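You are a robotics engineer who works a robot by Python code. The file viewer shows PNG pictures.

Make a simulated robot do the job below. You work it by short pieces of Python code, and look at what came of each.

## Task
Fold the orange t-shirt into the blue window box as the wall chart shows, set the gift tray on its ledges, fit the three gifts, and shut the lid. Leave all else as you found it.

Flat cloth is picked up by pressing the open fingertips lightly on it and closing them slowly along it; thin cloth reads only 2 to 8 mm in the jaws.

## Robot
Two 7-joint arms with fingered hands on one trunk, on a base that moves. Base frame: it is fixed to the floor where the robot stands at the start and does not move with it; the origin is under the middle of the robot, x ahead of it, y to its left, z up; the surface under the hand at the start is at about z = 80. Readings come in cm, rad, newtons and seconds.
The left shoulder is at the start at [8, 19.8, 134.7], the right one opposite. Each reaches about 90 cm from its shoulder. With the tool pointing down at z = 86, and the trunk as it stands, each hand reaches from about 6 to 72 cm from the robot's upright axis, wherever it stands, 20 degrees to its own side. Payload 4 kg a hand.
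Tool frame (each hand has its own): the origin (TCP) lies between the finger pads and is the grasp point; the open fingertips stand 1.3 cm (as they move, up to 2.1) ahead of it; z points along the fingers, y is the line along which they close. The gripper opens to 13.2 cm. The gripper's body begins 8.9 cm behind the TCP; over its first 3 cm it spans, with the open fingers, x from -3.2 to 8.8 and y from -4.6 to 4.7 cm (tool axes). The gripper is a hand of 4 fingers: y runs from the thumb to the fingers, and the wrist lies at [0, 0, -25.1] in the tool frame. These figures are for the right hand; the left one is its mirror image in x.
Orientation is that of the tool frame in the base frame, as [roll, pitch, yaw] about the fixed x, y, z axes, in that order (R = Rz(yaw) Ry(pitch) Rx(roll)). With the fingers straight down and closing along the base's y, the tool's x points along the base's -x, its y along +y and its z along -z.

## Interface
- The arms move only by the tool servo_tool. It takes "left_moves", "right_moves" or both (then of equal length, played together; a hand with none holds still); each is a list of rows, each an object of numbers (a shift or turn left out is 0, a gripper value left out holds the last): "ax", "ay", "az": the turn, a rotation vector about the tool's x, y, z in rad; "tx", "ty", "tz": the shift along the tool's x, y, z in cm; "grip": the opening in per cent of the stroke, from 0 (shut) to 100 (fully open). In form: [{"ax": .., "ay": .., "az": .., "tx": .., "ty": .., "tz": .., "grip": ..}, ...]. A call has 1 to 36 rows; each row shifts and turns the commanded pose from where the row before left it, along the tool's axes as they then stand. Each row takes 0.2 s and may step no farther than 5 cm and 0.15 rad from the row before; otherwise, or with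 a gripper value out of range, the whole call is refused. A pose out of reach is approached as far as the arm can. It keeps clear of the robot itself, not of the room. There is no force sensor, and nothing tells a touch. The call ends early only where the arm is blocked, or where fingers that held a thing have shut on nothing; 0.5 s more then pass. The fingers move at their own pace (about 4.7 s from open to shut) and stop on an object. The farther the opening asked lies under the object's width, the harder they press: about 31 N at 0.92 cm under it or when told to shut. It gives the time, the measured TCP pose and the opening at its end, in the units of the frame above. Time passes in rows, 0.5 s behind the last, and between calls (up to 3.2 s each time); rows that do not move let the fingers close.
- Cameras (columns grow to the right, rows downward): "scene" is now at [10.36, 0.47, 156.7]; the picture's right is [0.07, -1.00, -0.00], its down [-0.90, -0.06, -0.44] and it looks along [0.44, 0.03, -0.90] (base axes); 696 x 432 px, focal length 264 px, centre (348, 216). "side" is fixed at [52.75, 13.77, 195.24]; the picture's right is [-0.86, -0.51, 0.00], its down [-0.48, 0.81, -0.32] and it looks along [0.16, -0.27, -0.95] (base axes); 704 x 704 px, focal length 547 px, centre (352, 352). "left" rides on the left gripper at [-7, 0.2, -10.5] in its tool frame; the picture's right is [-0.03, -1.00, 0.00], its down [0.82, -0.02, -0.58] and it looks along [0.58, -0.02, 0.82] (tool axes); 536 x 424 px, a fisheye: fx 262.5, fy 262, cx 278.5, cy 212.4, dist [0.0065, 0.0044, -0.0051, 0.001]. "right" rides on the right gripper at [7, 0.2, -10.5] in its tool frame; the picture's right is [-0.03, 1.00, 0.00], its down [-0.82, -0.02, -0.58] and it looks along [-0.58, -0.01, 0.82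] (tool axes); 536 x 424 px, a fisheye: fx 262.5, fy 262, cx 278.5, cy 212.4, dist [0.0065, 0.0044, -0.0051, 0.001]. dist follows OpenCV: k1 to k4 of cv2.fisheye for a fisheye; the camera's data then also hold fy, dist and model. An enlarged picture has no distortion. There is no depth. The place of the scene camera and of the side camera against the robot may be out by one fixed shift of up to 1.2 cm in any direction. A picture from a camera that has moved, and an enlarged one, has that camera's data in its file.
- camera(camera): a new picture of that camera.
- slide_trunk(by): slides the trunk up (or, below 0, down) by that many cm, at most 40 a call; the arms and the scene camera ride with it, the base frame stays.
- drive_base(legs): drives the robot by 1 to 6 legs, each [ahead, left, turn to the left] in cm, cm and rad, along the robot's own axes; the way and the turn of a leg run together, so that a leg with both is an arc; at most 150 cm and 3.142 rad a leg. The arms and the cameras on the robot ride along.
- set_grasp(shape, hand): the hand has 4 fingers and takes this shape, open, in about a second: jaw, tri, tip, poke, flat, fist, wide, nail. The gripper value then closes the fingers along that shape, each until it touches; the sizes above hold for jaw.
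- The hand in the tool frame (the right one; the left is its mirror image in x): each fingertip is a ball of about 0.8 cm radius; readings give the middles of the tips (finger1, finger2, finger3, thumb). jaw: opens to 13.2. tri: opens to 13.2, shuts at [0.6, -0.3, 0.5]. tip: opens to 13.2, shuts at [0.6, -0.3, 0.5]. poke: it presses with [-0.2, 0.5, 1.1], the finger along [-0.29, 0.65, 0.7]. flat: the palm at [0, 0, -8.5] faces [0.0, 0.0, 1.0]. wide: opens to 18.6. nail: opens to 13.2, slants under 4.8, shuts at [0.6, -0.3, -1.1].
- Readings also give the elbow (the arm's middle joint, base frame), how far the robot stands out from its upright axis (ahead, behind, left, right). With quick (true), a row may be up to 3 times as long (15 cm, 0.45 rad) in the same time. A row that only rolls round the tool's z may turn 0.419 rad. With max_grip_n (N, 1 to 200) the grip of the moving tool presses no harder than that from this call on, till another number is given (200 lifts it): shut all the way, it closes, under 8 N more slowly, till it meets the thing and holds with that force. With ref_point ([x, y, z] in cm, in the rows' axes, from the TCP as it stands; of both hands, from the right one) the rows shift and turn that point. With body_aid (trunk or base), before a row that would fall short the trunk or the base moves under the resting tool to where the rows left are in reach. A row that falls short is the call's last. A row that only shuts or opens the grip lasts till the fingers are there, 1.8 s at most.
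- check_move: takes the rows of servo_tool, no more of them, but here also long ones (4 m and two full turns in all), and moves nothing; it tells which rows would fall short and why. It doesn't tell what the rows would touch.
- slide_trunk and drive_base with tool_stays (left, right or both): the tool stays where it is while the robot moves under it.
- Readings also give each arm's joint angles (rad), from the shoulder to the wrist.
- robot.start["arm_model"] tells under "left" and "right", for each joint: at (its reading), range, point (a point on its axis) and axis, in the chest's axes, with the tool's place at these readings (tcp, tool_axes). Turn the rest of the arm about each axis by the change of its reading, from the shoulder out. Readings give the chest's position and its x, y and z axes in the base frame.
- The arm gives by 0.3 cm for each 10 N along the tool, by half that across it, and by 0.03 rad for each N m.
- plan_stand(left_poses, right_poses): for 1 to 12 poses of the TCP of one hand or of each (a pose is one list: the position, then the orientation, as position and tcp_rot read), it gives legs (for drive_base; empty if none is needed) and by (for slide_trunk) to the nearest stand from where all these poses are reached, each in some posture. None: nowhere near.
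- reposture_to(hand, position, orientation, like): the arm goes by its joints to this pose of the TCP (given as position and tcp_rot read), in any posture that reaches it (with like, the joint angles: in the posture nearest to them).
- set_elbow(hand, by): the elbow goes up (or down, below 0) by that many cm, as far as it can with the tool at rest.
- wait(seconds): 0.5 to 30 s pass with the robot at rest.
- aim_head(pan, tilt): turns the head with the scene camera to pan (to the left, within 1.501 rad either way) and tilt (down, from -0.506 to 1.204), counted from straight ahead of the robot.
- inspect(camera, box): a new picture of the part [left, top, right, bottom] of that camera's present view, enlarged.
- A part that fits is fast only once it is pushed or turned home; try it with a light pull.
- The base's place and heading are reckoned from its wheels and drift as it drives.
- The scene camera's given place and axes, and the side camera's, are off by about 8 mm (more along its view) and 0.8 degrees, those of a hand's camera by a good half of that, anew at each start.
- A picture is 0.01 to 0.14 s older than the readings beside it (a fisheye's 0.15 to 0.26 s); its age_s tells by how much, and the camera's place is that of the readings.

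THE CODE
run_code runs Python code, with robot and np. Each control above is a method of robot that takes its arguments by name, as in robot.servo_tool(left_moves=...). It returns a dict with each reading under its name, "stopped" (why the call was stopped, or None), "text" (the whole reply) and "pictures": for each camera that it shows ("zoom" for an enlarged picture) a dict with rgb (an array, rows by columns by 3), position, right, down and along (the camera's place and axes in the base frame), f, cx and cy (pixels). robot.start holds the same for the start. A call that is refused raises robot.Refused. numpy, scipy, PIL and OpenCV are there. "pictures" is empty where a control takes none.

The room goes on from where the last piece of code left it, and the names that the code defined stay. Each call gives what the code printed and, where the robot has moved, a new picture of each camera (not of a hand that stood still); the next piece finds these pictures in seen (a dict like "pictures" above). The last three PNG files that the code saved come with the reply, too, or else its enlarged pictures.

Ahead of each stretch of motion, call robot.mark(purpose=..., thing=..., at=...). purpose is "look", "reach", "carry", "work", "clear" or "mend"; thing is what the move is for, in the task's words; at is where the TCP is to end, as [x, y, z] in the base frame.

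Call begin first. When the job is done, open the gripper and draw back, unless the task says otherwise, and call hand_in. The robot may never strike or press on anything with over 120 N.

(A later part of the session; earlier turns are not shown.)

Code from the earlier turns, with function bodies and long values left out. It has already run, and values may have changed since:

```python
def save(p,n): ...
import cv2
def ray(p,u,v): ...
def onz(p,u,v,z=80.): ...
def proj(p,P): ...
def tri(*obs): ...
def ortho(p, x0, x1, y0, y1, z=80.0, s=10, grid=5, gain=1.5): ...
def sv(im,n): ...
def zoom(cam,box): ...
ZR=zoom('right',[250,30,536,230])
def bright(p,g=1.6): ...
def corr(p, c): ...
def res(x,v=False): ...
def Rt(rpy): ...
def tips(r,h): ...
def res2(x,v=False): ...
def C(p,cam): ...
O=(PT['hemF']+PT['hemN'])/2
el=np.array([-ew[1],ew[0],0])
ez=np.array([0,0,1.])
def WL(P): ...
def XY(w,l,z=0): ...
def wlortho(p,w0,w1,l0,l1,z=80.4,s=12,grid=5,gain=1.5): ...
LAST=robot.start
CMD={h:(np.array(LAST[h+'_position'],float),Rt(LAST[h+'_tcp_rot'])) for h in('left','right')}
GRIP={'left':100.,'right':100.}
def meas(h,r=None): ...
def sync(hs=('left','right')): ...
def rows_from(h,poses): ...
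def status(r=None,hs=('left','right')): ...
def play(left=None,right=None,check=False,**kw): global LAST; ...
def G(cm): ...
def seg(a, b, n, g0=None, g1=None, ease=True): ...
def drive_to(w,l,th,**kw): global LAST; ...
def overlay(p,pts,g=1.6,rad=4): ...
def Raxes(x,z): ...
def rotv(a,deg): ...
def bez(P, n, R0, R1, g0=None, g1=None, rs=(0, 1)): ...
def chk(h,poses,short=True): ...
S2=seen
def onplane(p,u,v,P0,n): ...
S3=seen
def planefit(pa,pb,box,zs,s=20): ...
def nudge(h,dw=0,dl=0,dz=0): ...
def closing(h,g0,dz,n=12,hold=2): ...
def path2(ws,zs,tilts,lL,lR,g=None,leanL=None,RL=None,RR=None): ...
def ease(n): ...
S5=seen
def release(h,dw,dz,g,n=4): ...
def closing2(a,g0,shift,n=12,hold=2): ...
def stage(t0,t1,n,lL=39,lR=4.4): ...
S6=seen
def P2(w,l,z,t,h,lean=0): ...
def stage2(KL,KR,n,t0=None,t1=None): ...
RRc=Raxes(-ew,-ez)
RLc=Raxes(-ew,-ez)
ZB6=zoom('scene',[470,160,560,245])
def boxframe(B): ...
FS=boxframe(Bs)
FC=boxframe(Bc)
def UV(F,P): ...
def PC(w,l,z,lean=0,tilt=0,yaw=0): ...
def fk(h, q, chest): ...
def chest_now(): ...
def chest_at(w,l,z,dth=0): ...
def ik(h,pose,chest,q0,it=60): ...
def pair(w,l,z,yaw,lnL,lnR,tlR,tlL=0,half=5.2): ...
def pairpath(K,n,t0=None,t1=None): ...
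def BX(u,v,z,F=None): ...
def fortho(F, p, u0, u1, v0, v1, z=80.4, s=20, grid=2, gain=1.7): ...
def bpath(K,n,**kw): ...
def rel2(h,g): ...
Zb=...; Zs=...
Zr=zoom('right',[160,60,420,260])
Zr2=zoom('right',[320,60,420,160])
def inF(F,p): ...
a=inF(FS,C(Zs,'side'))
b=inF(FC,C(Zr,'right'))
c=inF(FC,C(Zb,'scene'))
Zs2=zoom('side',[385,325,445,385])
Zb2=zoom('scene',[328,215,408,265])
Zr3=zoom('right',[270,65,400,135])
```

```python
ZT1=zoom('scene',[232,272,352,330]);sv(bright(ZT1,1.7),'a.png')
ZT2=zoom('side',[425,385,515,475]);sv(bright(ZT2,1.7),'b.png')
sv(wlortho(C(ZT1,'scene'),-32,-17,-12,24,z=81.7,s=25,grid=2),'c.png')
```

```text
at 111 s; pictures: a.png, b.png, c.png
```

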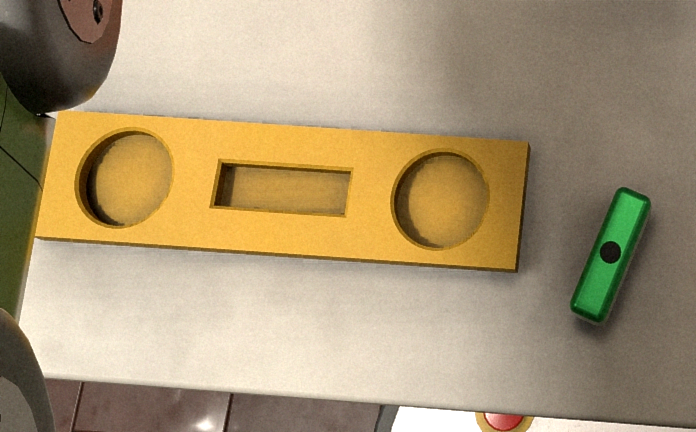

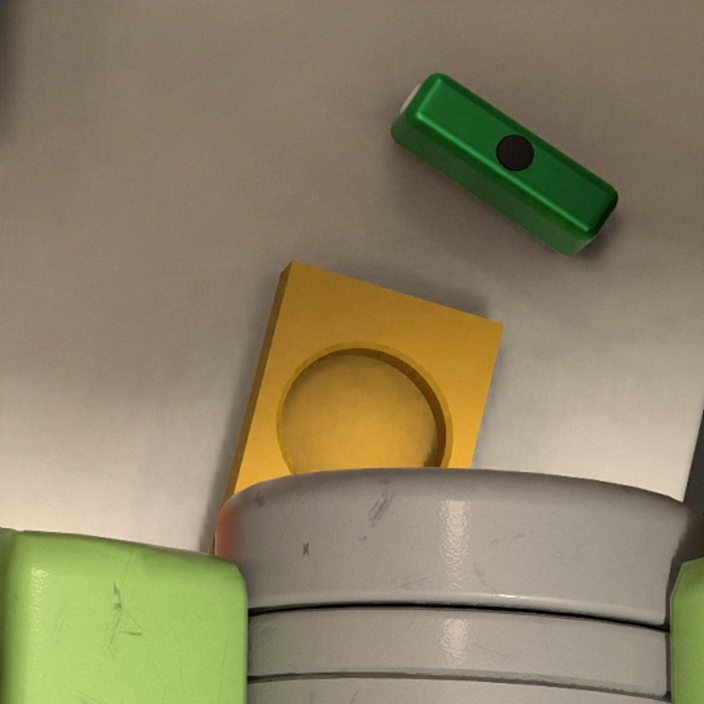

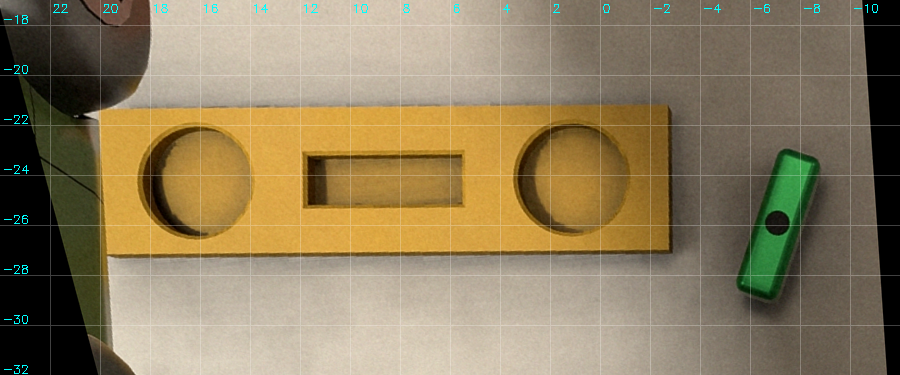

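```python
Zl1=zoom('side',[328,232,368,276]);sv(bright(Zl1,2),'a.png')
Zl2=zoom('right',[75,75,175,130]);sv(bright(Zl2,3.5),'b.png')
sv(bright(ZB6,2)[40:140,190:380].repeat(4,0).repeat(4,1),'c.png')
```

```text
at 111 s; pictures: a.png, b.png, c.png
```

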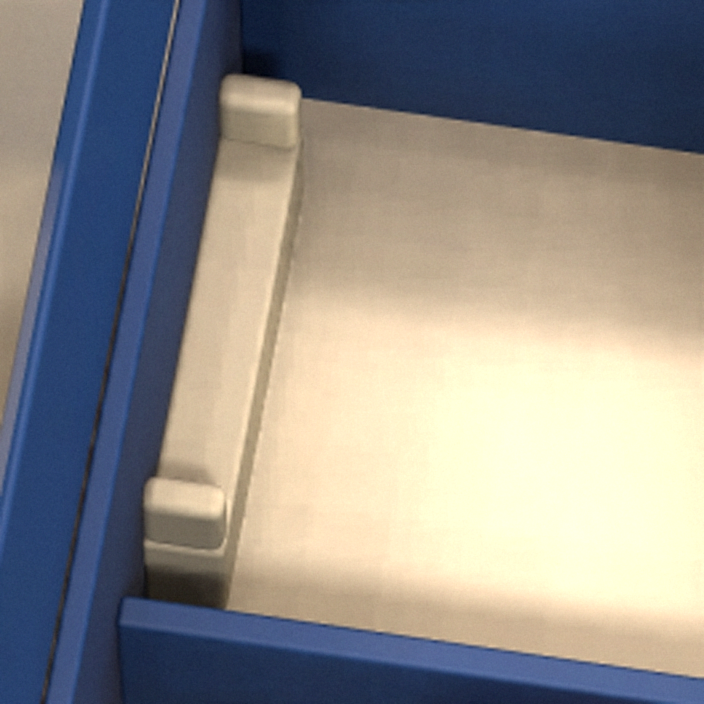

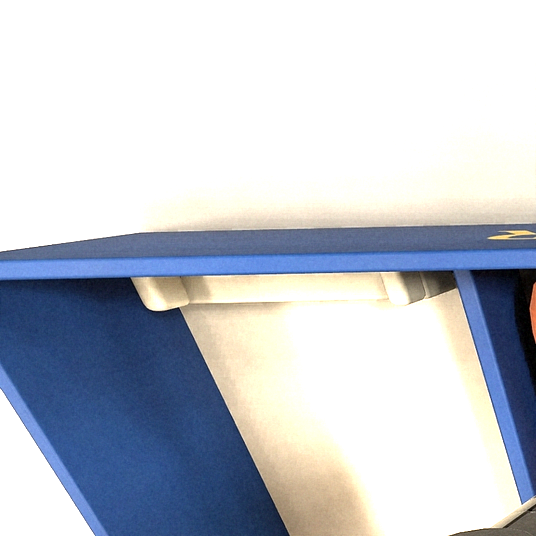

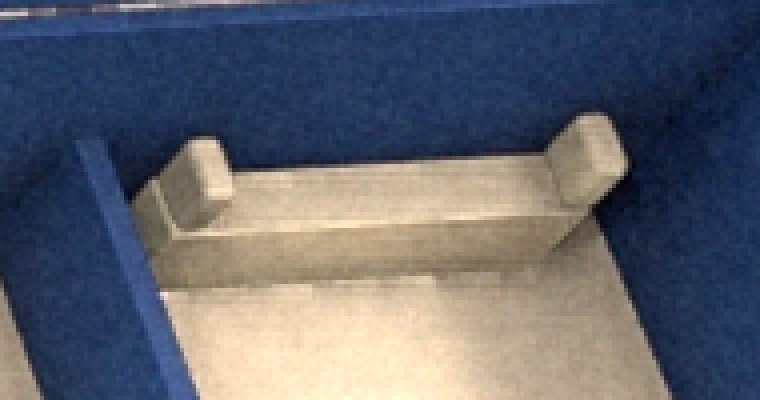

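```python
a=inF(FS,C(Zl1,'side'));c=inF(FC,C(ZB6,'scene'));b=inF(FC,C(Zl2,'right'))
def c6(x,y): return (190+x/4,40+y/4)
print('R stop top',tri((a,260,93),(c,*c6(603,140))),'\nL stop top',tri((a,185,495),(c,*c6(212,168))))
print('R stop base',tri((a,295,150),(c,*c6(568,205))),'\nL stop base',tri((a,219,550),(c,*c6(183,230))))
for z in(83.1,83.3): print(z,[onz(a,*uv,z) for uv in((262,78),(258,106),(186,481),(183,509))])
for z in(82.0,82.2): print(z,[onz(a,*uv,z) for uv in((257,144),(182,546),(265,330))])
for z in(83.1,83.3): print('front',z,[onz(b,*uv,z) for uv in((150,310),(167,310),(393,305),(411,303))])
```

```text
R stop top (array([35.3 , 10.85, 83.38]), [np.float64(0.06276941564178685), np.float64(0.0627694156417965)]) 
L stop top (array([28.75, 10.86, 83.31]), [np.float64(0.04868496859166076), np.float64(0.04868496859166846)])
R stop base (array([35.09, 10.3 , 82.32]), [np.float64(0.09148584945708042), np.float64(0.09148584945706992)]) 
L stop base (array([28.53, 10.33, 82.31]), [np.float64(0.10491543007032596), np.float64(0.10491543007032587)])
83.1 [array([35.65, 10.91, 83.1 ]), array([35.18, 10.89, 83.1 ]), array([29.03, 10.92, 83.1 ]), array([28.58, 10.89, 83.1 ])]
83.3 [array([35.53, 10.89, 83.3 ]), array([35.07, 10.87, 83.3 ]), array([28.92, 10.9 , 83.3 ]), array([28.48, 10.87, 83.3 ])]
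82.0 [array([35.19, 10.93, 82.  ]), array([28.56, 10.93, 82.  ]), array([32.19, 10.32, 82.  ])]
82.2 [array([35.07, 10.91, 82.2 ]), array([28.45, 10.91, 82.2 ]), array([32.08, 10.3 , 82.2 ])]
front 83.1 [array([ 35.85, -10.43,  83.1 ]), array([ 35.38, -10.42,  83.1 ]), array([ 29.14, -10.39,  83.1 ]), array([ 28.63, -10.42,  83.1 ])]
front 83.3 [array([ 35.68, -10.46,  83.3 ]), array([ 35.22, -10.45,  83.3 ]), array([ 29.03, -10.42,  83.3 ]), array([ 28.53, -10.45,  83.3 ])]
at 111 s; pictures: none, as the robot has not moved
```

```python
Zf=zoom('right',[335,130,485,280]);sv(bright(Zf,3),'a.png')
sv(bright(S2['right'],3)[120:300,300:480].repeat(4,0).repeat(4,1),'b.png')
def toolcam(p,h,r=None):
    P,R=meas(h,r);q=dict(p);q['position']=R.T@(np.array(p['position'])-P)
    for k in('right','down','along'): q[k]=R.T@np.array(p[k])
    return q
qf=toolcam(C(Zf,'right'),'right')
# side view of the near finger: plane x=2.7, right=+y, down=+z
def sideview(q,x,y0,y1,z0,z1,s=60):
    Y,Z=np.meshgrid(y0+(np.arange(int((y1-y0)*s))+.5)/s,z0+(np.arange(int((z1-z0)*s))+.5)/s)
    uv=proj(q,np.stack([np.full(Y.size,x),Y.ravel(),Z.ravel()],1)).reshape(*Y.shape,2).astype(np.float32)
    im=cv2.remap(bright(q,3),uv[...,0]-.5,uv[...,1]-.5,cv2.INTER_LINEAR)
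    for y in range(int(y0),int(y1)+1): cv2.line(im,(int((y-y0)*s),0),(int((y-y0)*s),im.shape[0]),(0,200,200),1);cv2.putText(im,str(y),(int((y-y0)*s)+2,12),0,.4,(0,255,255),1)
    for z in range(int(z0),int(z1)+1): cv2.line(im,(0,int((z-z0)*s)),(im.shape[1],int((z-z0)*s)),(0,200,200),1);cv2.putText(im,str(z),(2,int((z-z0)*s)-2),0,.4,(0,255,255),1)
    return im
sv(np.hstack([sideview(qf,2.7,2,9,-7,2),sideview(qf,1.8,2,9,-7,2)]),'c.png');print(LAST['right_fingertips'])
```

```text
[[1.81, 4.27, 0.48], [-1.82, 4.18, 0.54], [-1.77, -4.32, 0.53], [1.91, -4.29, 0.46]]
at 111 s; pictures: a.png, b.png, c.png
```

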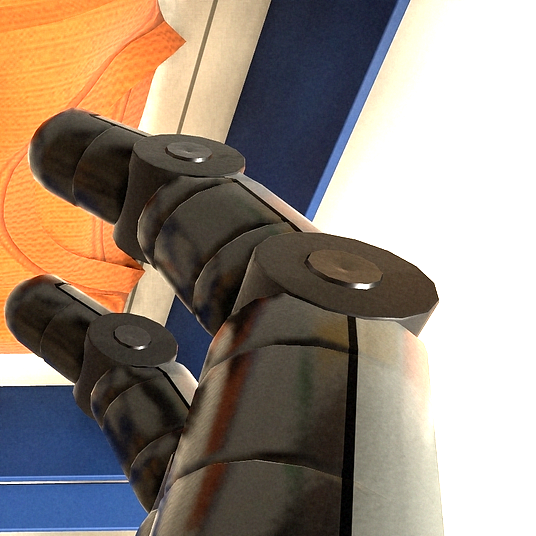

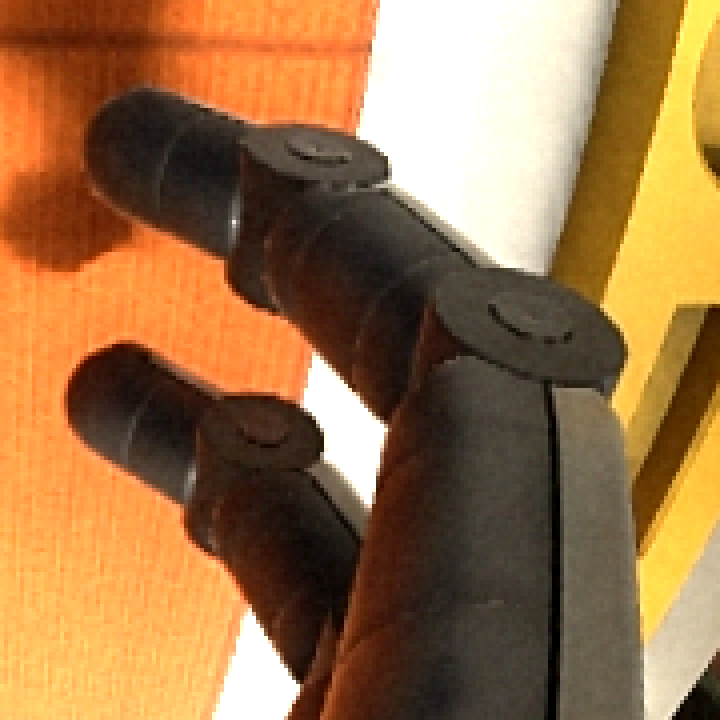

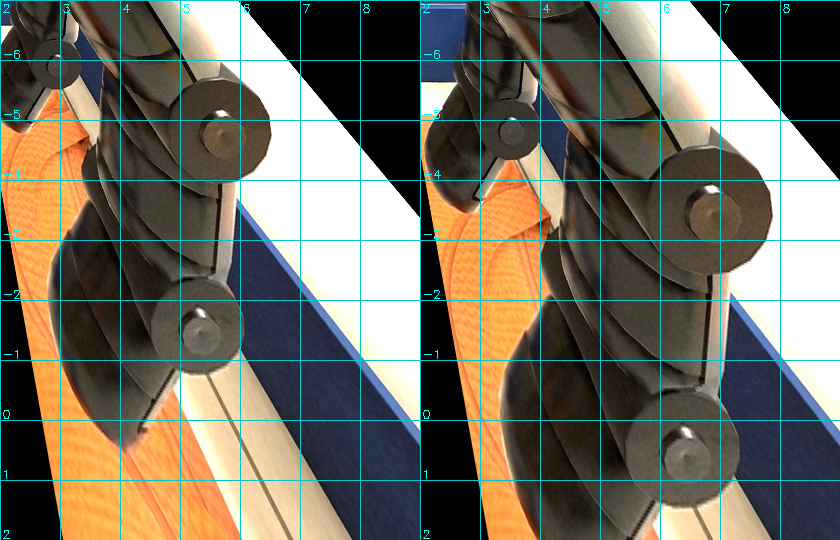

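```python
ims=[]
for Sx in(S3,S5,S6):
    q=C(Sx['right'],'right');print(WL(q['position']))
    ims.append(wlortho(q,-28.5,-19.5,-3.5,5.5,z=81.7,s=45,grid=1,gain=2.6))
sv(np.hstack(ims),'a.png')
sv(bright(ZR,2.5)[290:450,100:420].repeat(3,0).repeat(3,1),'b.png')
q=C(ZR,'right');print(WL(q['position']))
sv(np.hstack([wlortho(q,-28.5,-19.5,-3.5,20,z=81.7,s=45,grid=1,gain=2.6)]),'c.png')
```

```text
[-9.59 -2.62 92.46]
[-14.2   -2.67  97.77]
[-15.41  -2.36 105.86]
[-30.79  -7.05 102.27]
at 111 s; pictures: a.png, b.png, c.png
```

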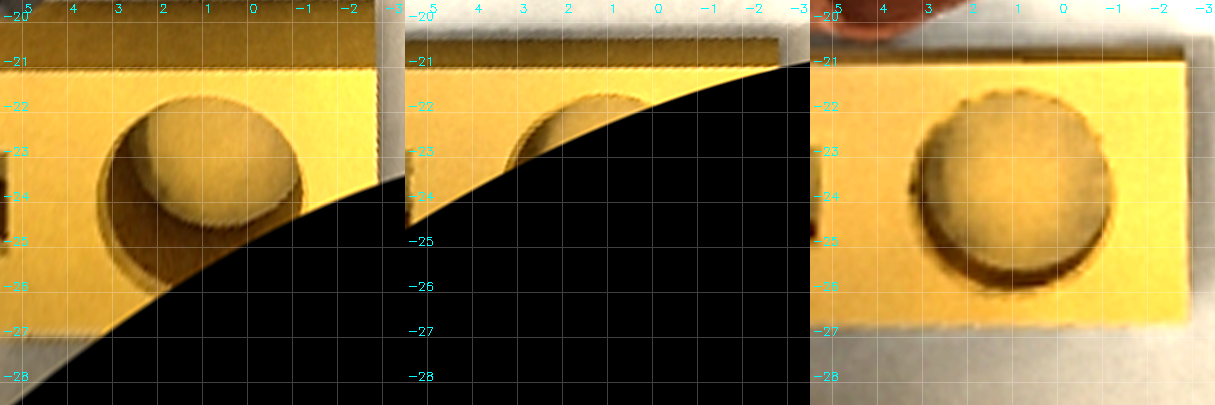

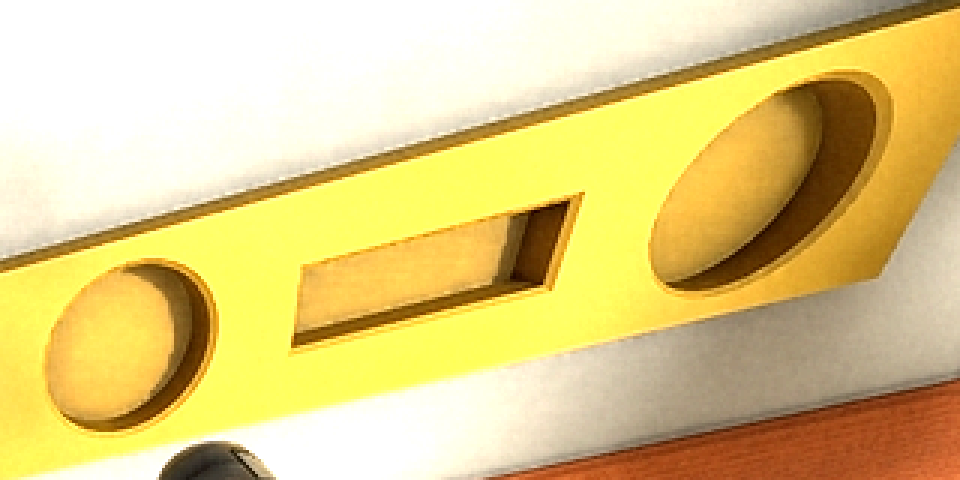

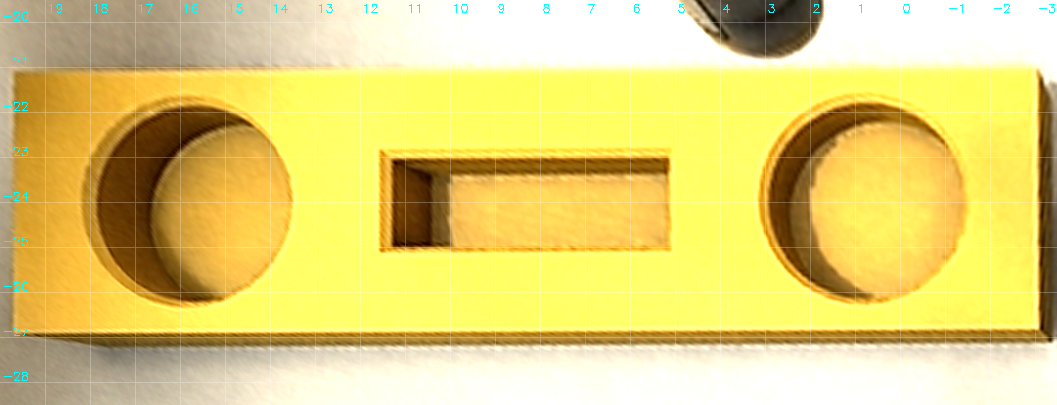

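```python
robot.mark(purpose='reach',thing='gift tray',at=[float(a) for a in XY(-24.15,8.65,82)])
r=robot.set_grasp(shape='tip',hand='right');LAST=r;GRIP['right']=100
status(hs=('right',));print(r['right_fingertips'],r['right_shape'])
sv(bright(robot.camera(camera='right')['pictures']['right'],2),'a.png')
```

```text
t 111.6 stopped None chest z 135.0
right wlz [ -4.46 -19.03  95.95] err [ 0.09 -0.25 -0.05] rot err [-0.04 -0.14 -0.02] gap 12.71 tipz [95.4  95.26 95.47 95.37] q [-0.319, -0.473, 1.19, 1.351, 1.827, 2.878, 0.428]
[[1.83, 7.34, 0.53], [-1.76, 7.35, 0.68], [-1.82, -7.44, 0.5], [1.86, -7.28, 0.59]] tip
at 112 s; pictures: scene, right, side, a.png
```

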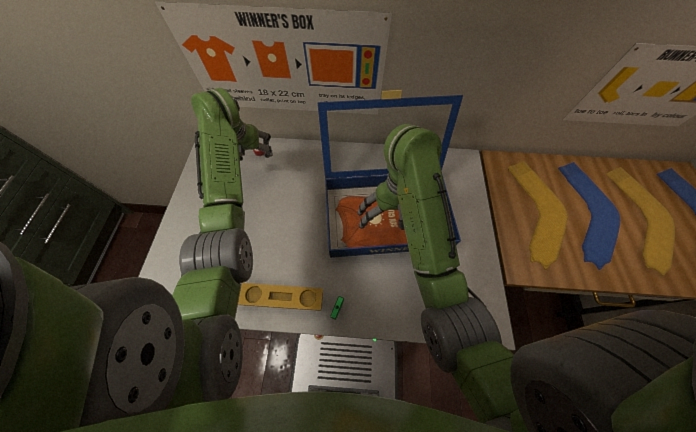

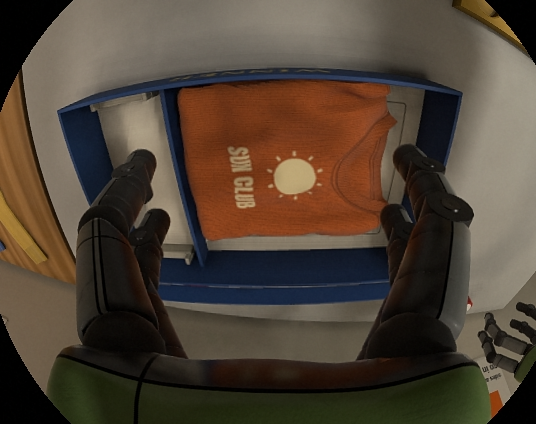

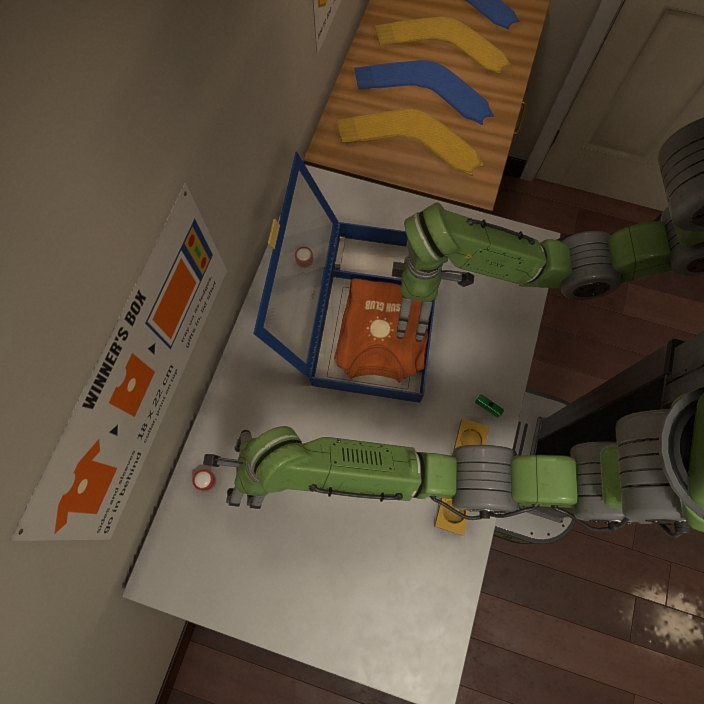

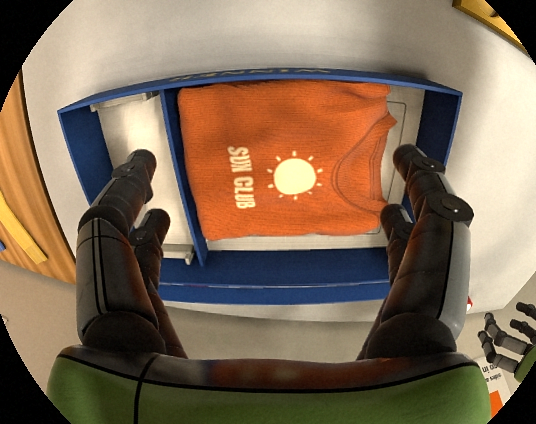

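```python
GP=np.array([1.8,0,.5])
def at_point(P,R,gp=GP): return (np.array(P)-R@gp,R)
RT=rotv(el,-22)@RRc
print('spare tip rel',WL(O+RT@np.array([-3.6,0,0])),'wrist rel',WL(O+RT@np.array([-1.8,0,-25.5])))
hov=at_point(XY(-24.15,8.65,84.6),RT)
Rp=bez([CMD['right'][0],XY(-16,-6,95),hov[0]+7*ez,hov[0]],16,CMD['right'][1],RT)
low=at_point(XY(-24.15,8.65,81.3),RT)
r=play(None,Rp+[(*low,None)],check=True)
q,e,pts=ik('right',low,chest_now(),LAST['right_joint angles']);print(q,e,[WL(p) for p in pts[2:6]])
print([WL(p) for p in fk('left',LAST['left_joint angles'],chest_now())[2][1:6]])
```

```text
spare tip rel [ 3.34 -0.    1.35] wrist rel [-7.88  0.   24.32]
right hand would fall short: row 10, 11, 12, 13, 14, 15, 16, 17 (row 10: the arm would meet the other arm; short by 0.8 cm and 0.017 rad; another posture of the arm reaches the last pose; with body_aid the robot looks for a place from which the rows are in reach)
right fingertips at the last pose, as now bent (base frame): [[37.3, -0.4, 81.2], [40.6, 0.5, 82.5], [43.9, -13.9, 82.6], [40.6, -14.7, 81.1]]
[-1.43  0.2  -0.1   1.71  2.01  2.16  2.17] 4.669012486373944e-14 [array([-37.05, -26.68, 118.55]), array([-36.34, -21.56, 102.17]), array([-34.9 , -11.33, 100.93]), array([-32.08,   8.67, 105.74])]
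[array([-37.61,   9.54, 134.99]), array([-38.08,   9.43, 118.21]), array([-22.75,  13.06, 111.37]), array([-12.65,  15.45, 110.62]), array([  6.75,  20.06, 116.38])]
at 112 s; pictures: scene, side
```

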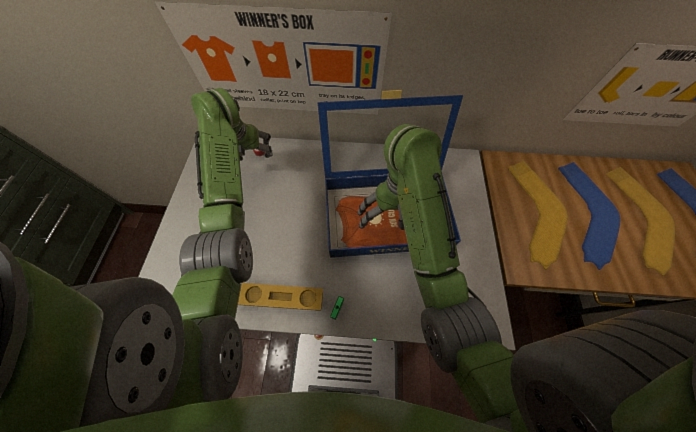

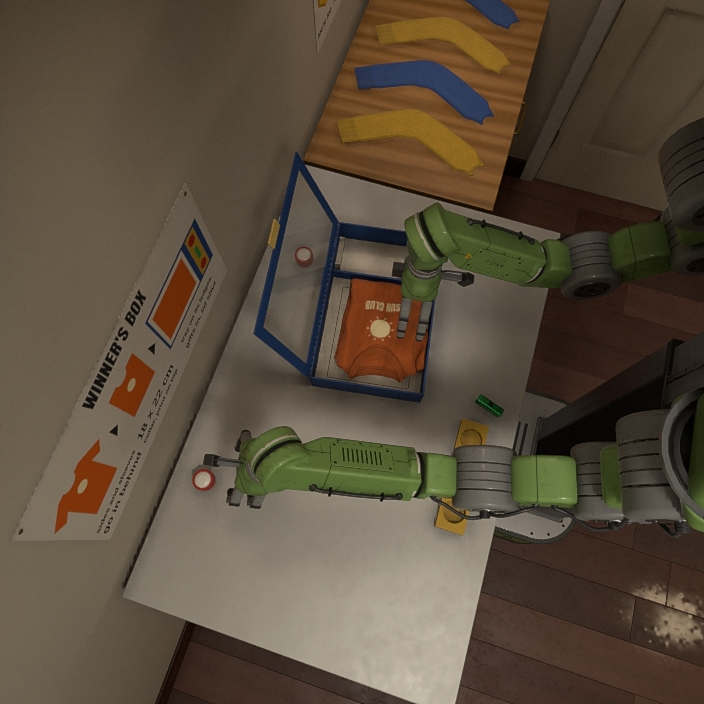

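```python
def shifted(ps,d): return [(p+d,R,g) for p,R,g in ps]
Rp=bez([CMD['right'][0],XY(-18,-8,93),hov[0]+4*ez,hov[0]],16,CMD['right'][1],RT)+[(*low,None)]
for dz in(4,8):
    ps=bez([CMD['right'][0],XY(-18,-8,93-dz),hov[0]+(4-dz)*ez,hov[0]-dz*ez],16,CMD['right'][1],RT)+[(low[0]-dz*ez,RT,None)]
    r=robot.check_move(right_moves=rows_from('right',ps));print('trunk',dz,r['text'].split('\n')[0])
for tgt in((XY(20,26,104),rotv(ez,14)@rotv(el,-40)@RLc),(XY(18,40,100),rotv(ez,25)@rotv(el,-30)@RLc),(XY(8,52,98),rotv(ez,40)@rotv(el,-25)@RLc),(XY(24,26,100),rotv(ez,14)@rotv(el,-30)@RLc)):
    Lp=seg(CMD['left'],tgt,9);Lp+=[Lp[-1]]*8
    r=robot.check_move(left_moves=rows_from('left',Lp),right_moves=rows_from('right',Rp));print(WL(tgt[0]),r['text'].split('\n')[0])
```

```text
trunk 4 right hand would fall short: row 10, 11, 12, 13, 14, 15, 16 (row 10: the arm would meet the other arm; short by 1.0 cm and 0.017 rad; another posture of the arm reaches the last pose; with body_aid the robot looks for a place from which the rows are in reach)
trunk 8 every row is in reach
[ 20.  26. 104.] right hand would fall short: row 10, 11, 12, 13, 14, 15, 16, 17 (row 10: the arm would meet the other arm; short by 0.4 cm and 0.0 rad; another posture of the arm reaches the last pose; with body_aid the robot looks for a place from which the rows are in reach)
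[ 18.  40. 100.] right hand would fall short: row 11, 12, 13, 14, 15, 16, 17 (row 11: the arm would meet the other arm; short by 1.7 cm and 0.017 rad; another posture of the arm reaches the last pose; with body_aid the robot looks for a place from which the rows are in reach)
[ 8. 52. 98.] right hand would fall short: row 11, 12, 13, 14, 15, 16 (row 11: the arm would meet the other arm; short by 0.8 cm and 0.017 rad; another posture of the arm reaches the last pose; with body_aid the robot looks for a place from which the rows are in reach)
[ 24.  26. 100.] right hand would fall short: row 10, 11, 12, 13, 14, 15, 16 (row 10: the arm would meet the other arm; short by 1.2 cm and 0.017 rad; another posture of the arm reaches the last pose; with body_aid the robot looks for a place from which the rows are in reach)
at 112 s; pictures: scene, side
```

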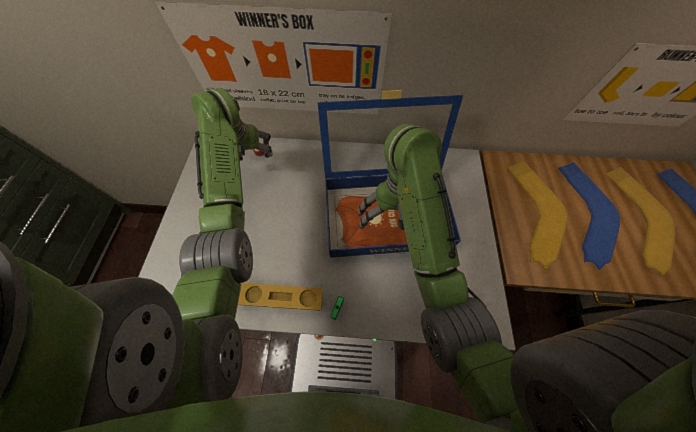

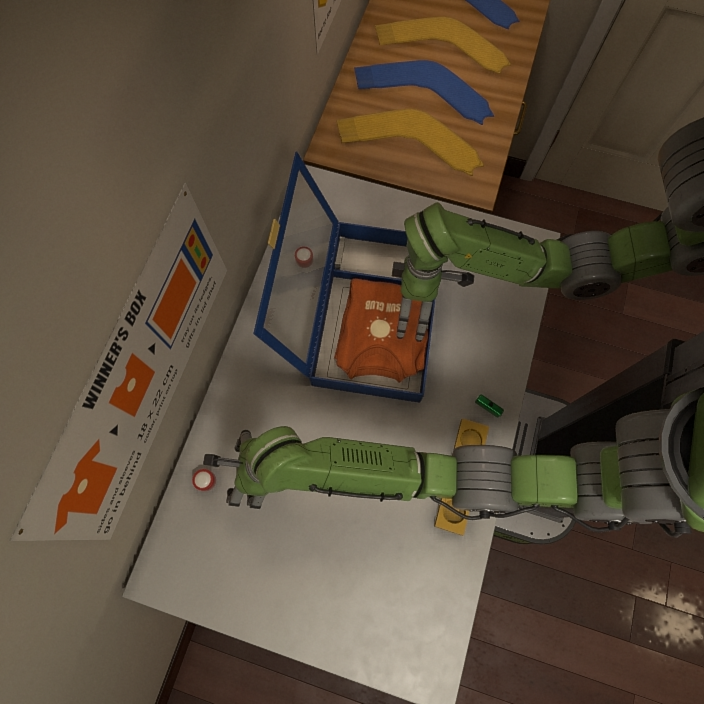

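```python
r=robot.slide_trunk(by=8,tool_stays='right');LAST=r;sync();status()
Rp=bez([CMD['right'][0],XY(-18,-8,93),hov[0]+4*ez,hov[0]],16,CMD['right'][1],RT,None,97)
r=play(None,Rp+[(*low,None)],check=True)
if 'every row' in r['text']:
    r=play(None,Rp);status(hs=('right',));print(r['right_fingertips'])
    pr=robot.camera(camera='right')['pictures']['right']
    sv(wlortho(C(pr,'right'),-29,-19,-5,22,z=81.65,s=36,grid=1,gain=2.),'a.png')
```

```text
t 114.2 stopped None chest z 137.13
left wlz [16.   21.94 96.68] err [0. 0. 0.] rot err [0. 0. 0.] gap 6.41 tipz [96.9  95.51 95.52 96.93] q [0.23, -0.054, 1.086, 0.829, 2.595, 1.787, -2.152]
right wlz [ -4.45 -19.    95.77] err [0. 0. 0.] rot err [0. 0. 0.] gap 13.2 tipz [95.25 95.12 95.29 95.11] q [-0.319, -0.438, 1.075, 1.398, 1.943, 2.754, 0.545]
right hand would fall short: row 10, 11, 12, 13, 14, 15, 16 (row 10: the arm would meet the other arm; short by 1.1 cm and 0.017 rad; another posture of the arm reaches the last pose; with body_aid the robot looks for a place from which the rows are in reach)
right fingertips at the last pose, as now bent (base frame): [[37.2, -0.1, 81.3], [40.5, 0.7, 82.6], [43.8, -13.8, 82.7], [40.5, -14.5, 81.2]]
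at 114 s; pictures: scene, right, left, side
```

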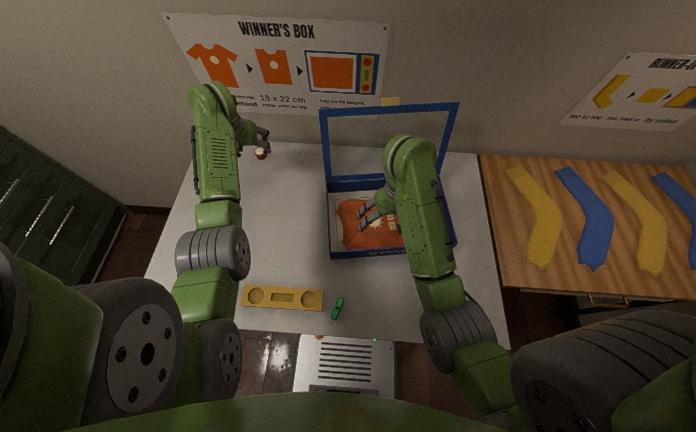

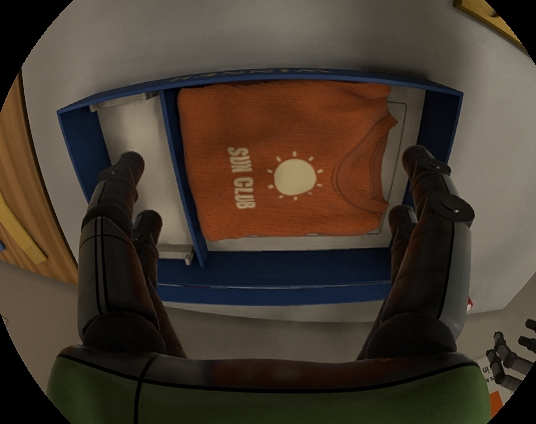

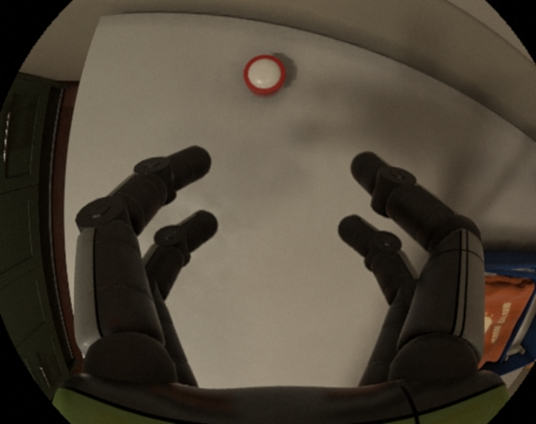

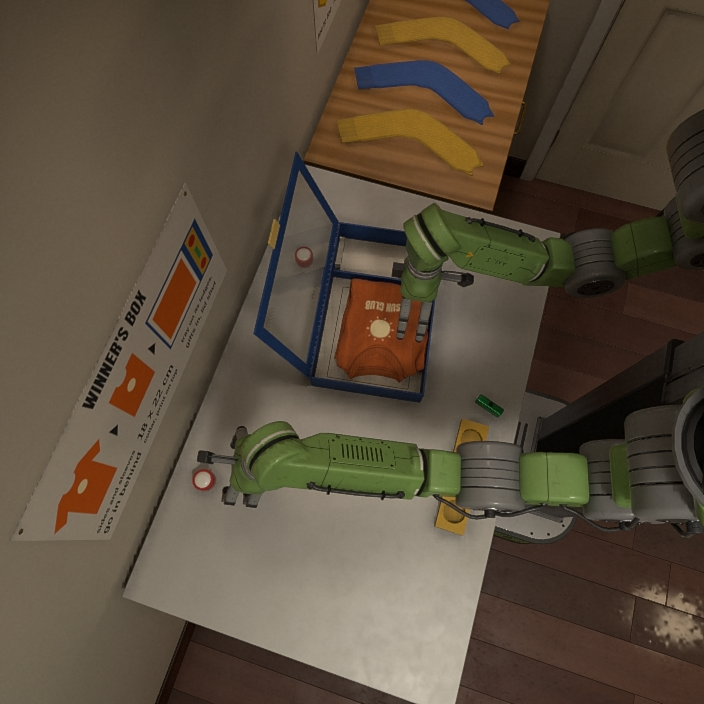

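```python
print(LAST['text'])
```

```text
t: 114.2
left_position: [74.96, 14.72, 96.68]
left_tcp_rot: [3.142, 0.379, -2.707]
left_finger_gap: 6.41
left_shape: jaw
left_fingertips: [[-1.75, 3.95, 0.46], [1.81, 4.06, 0.54], [1.82, -3.91, 0.53], [-1.81, -4.02, 0.45]]
left_joint angles: [0.23, -0.054, 1.086, 0.829, 2.595, 1.787, -2.152]
left_elbow: [39.2, -2.7, 114.9]
right_position: [64.27, -29.78, 95.77]
right_tcp_rot: [-3.14, 0.002, -2.761]
right_finger_gap: 13.2
right_shape: tip
right_fingertips: [[1.75, 7.39, 0.5], [-1.77, 7.39, 0.64], [-1.82, -7.44, 0.5], [1.91, -7.36, 0.67]]
right_joint angles: [-0.319, -0.438, 1.075, 1.398, 1.943, 2.754, 0.545]
right_elbow: [39.4, -45.0, 110.6]
right hand out of reach, approached as far as the arm can: row 1
trunk travel left (down, up): [-78.1, 5.9]
robot x, y, heading: [22.24, -30.51, 0.231]
stands out: [66.0, 28.0, 39.0, 29.0]
chest position: [22.41, -30.49, 137.13]
chest axes: [[0.9736, 0.2284, -0.002], [-0.2284, 0.9736, -0.0005], [0.0018, 0.0009, 1.0]]
head pan, tilt: [0.068, 1.114]
at 114 s; pictures: none, as the robot has not moved
```

```python
r=robot.slide_trunk(by=5.8);LAST=r;sync();status()
Rp=bez([CMD['right'][0],XY(-18,-10,92),hov[0]+3*ez-3*el,hov[0]],17,CMD['right'][1],RT,None,97)
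r=play(None,Rp+[(*low,None)],check=True)
if 'every row' in r['text']:
    r=play(None,Rp);status(hs=('right',));print(r['right_fingertips'])
    pr=robot.camera(camera='right')['pictures']['right']
    sv(wlortho(C(pr,'right'),-29,-19,-5,22,z=81.65,s=36,grid=1,gain=2.),'a.png')
```

```text
t 115.5 stopped None chest z 142.83
left wlz [ 16.03  21.93 102.4 ] err [0. 0. 0.] rot err [0. 0. 0.] gap 6.41 tipz [102.62 101.23 101.24 102.65] q [0.23, -0.058, 1.098, 0.819, 2.597, 1.782, -2.15]
right wlz [ -4.43 -18.98 101.51] err [0. 0. 0.] rot err [0. 0. 0.] gap 13.2 tipz [100.99 100.86 101.03 100.85] q [-0.321, -0.443, 1.084, 1.393, 1.948, 2.749, 0.55]
every row is in reach
right fingertips at the last pose, as now bent (base frame): [[37.2, -0.1, 81.4], [40.5, 0.6, 82.6], [43.8, -13.8, 82.7], [40.5, -14.6, 81.2]]
t 119.8 stopped None chest z 142.69
right wlz [-22.66   8.57  85.8 ] err [ 0.01 -0.08  0.06] rot err [0.06 0.13 0.1 ] gap 12.68 tipz [84.56 86.06 86.   84.6 ] q [-1.428, 0.002, 0.276, 1.358, 2.142, 1.918, 2.367]
[[1.81, 7.23, 0.62], [-1.81, 7.19, 0.46], [-1.8, -7.19, 0.5], [1.84, -7.21, 0.54]]
at 120 s; pictures: scene, right, left, side, a.png
```

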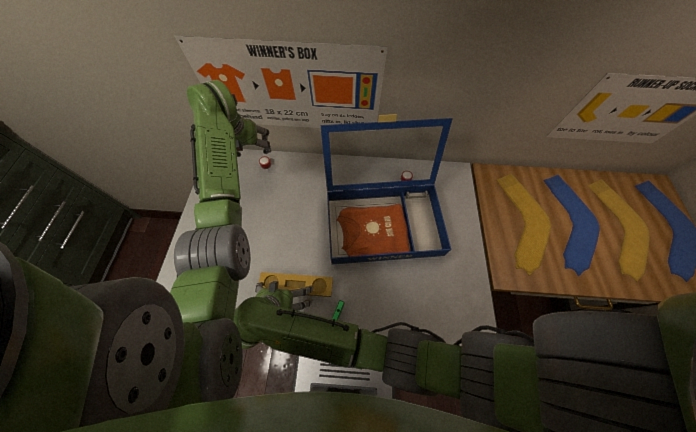

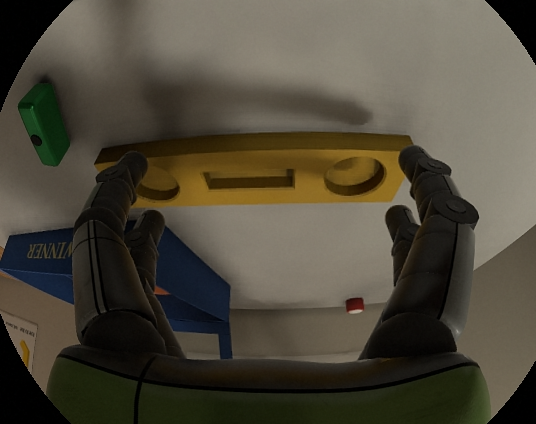

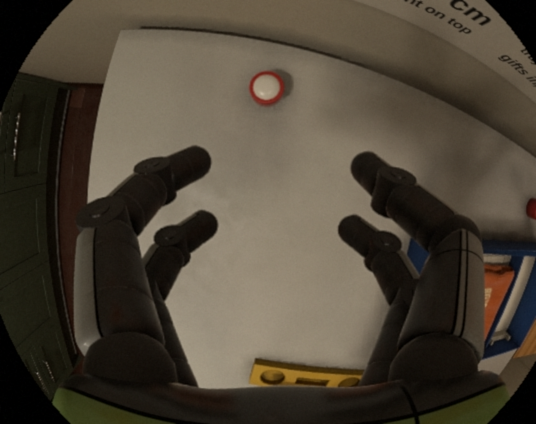

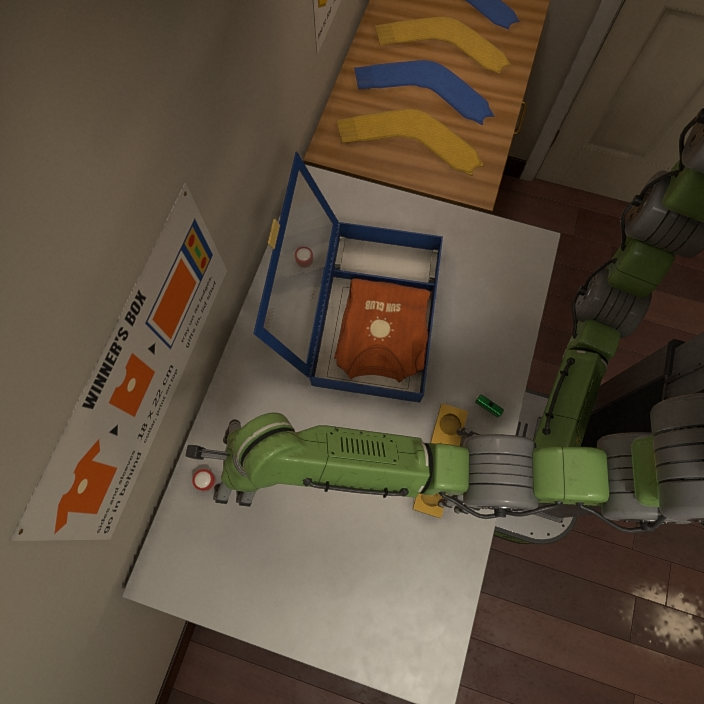

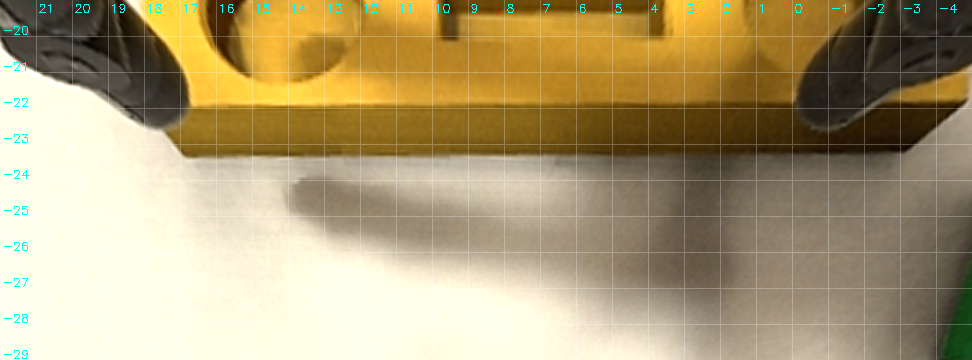

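```python
T4=np.array([[1.8,7.4,.5],[-1.8,7.4,.5],[-1.8,-7.4,.5],[1.8,-7.4,.5],[8.8,0,-9.4]])
print('lowest point of hand on path',min((p+T4@R.T)[:,2].min() for p,R,g in Rp)-.8)
pr=robot.camera(camera='right')['pictures']['right']
sv(wlortho(C(pr,'right'),-25,-13,-7,20,z=81.65,s=36,grid=1,gain=2.),'a.png')
ZT1=zoom('scene',[245,260,355,328]);sv(wlortho(C(ZT1,'scene'),-31,-13,-10,20,z=81.65,s=32,grid=1),'b.png')
Zq=zoom('right',[130,110,410,230]);sv(bright(Zq,2.2),'c.png')
```

```text
lowest point of hand on path 83.8
at 120 s; pictures: a.png, b.png, c.png
```

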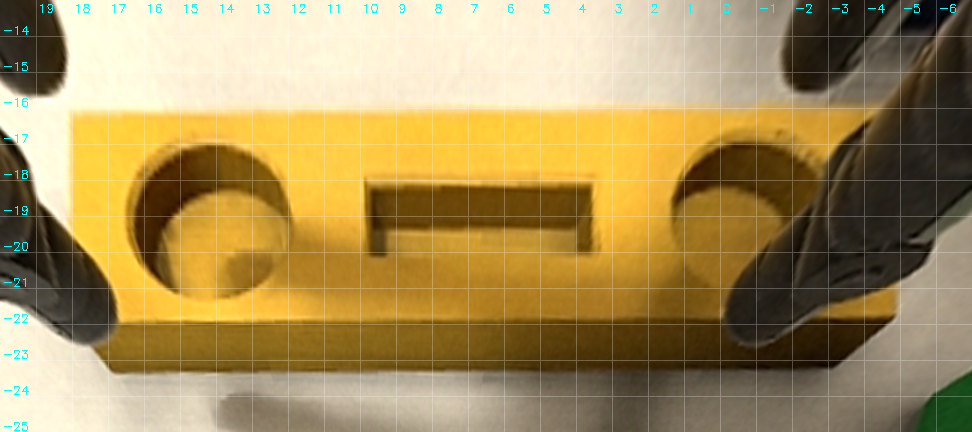

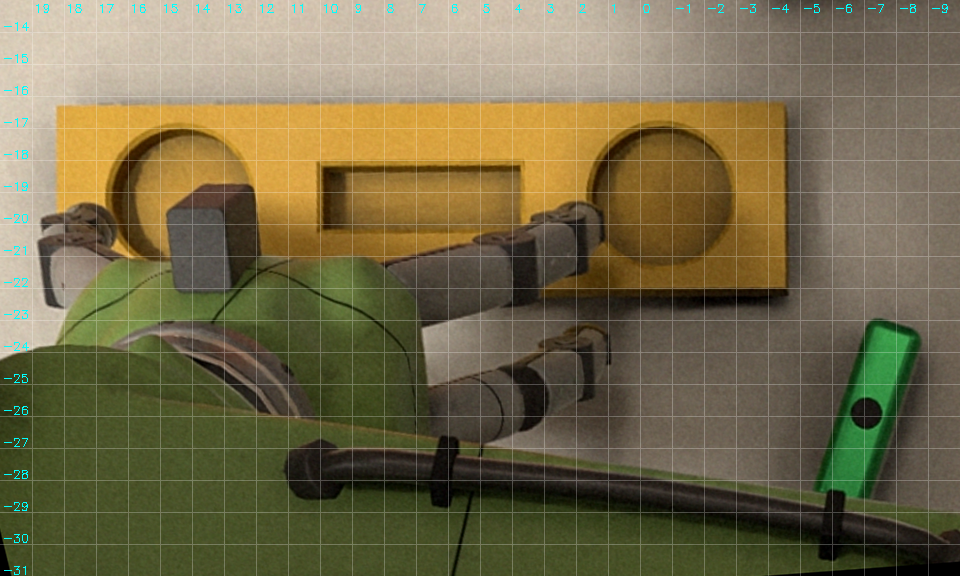

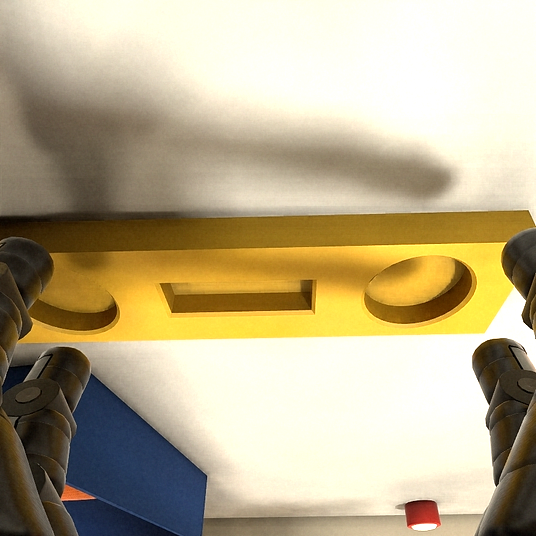

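```python
RT2=rotv(ez,.3)@RT
low=at_point(XY(-19.08,6.72,81.2),RT2)
Rp=bez([CMD['right'][0],low[0]+4*ez,low[0]+3*ez,low[0]],9,CMD['right'][1],RT2)
r=play(None,Rp,check=True)
if 'every row' in r['text']:
    robot.mark(purpose='reach',thing='gift tray',at=[float(a) for a in low[0]])
    r=play(None,Rp);status(hs=('right',));print(r['right_fingertips'],[WL(t) for t in tips(r,'right')])
    Zq=zoom('right',[370,110,480,220]);sv(bright(Zq,2.6),'a.png')
    Zq2=zoom('right',[70,110,180,220]);sv(bright(Zq2,2.6),'b.png')
```

```text
every row is in reach
right fingertips at the last pose, as now bent (base frame): [[42.6, -1.1, 81.3], [45.8, -0.3, 82.6], [49.1, -14.3, 82.6], [45.8, -15.1, 81.2]]
t 122.1 stopped None chest z 142.7
right wlz [-17.59   6.63  82.45] err [ 0.01 -0.1   0.11] rot err [ 0.06  0.13 -0.2 ] gap 12.68 tipz [81.21 82.71 82.65 81.25] q [-1.288, 0.017, 0.211, 1.311, 2.241, 1.726, 2.365]
[[1.81, 7.23, 0.62], [-1.81, 7.19, 0.46], [-1.8, -7.19, 0.5], [1.84, -7.21, 0.54]] [array([-19.05,  13.86,  81.21]), array([-15.75,  13.82,  82.71]), array([-15.72,  -0.56,  82.65]), array([-19.08,  -0.58,  81.25])]
at 122 s; pictures: scene, right, side, a.png, b.png
```

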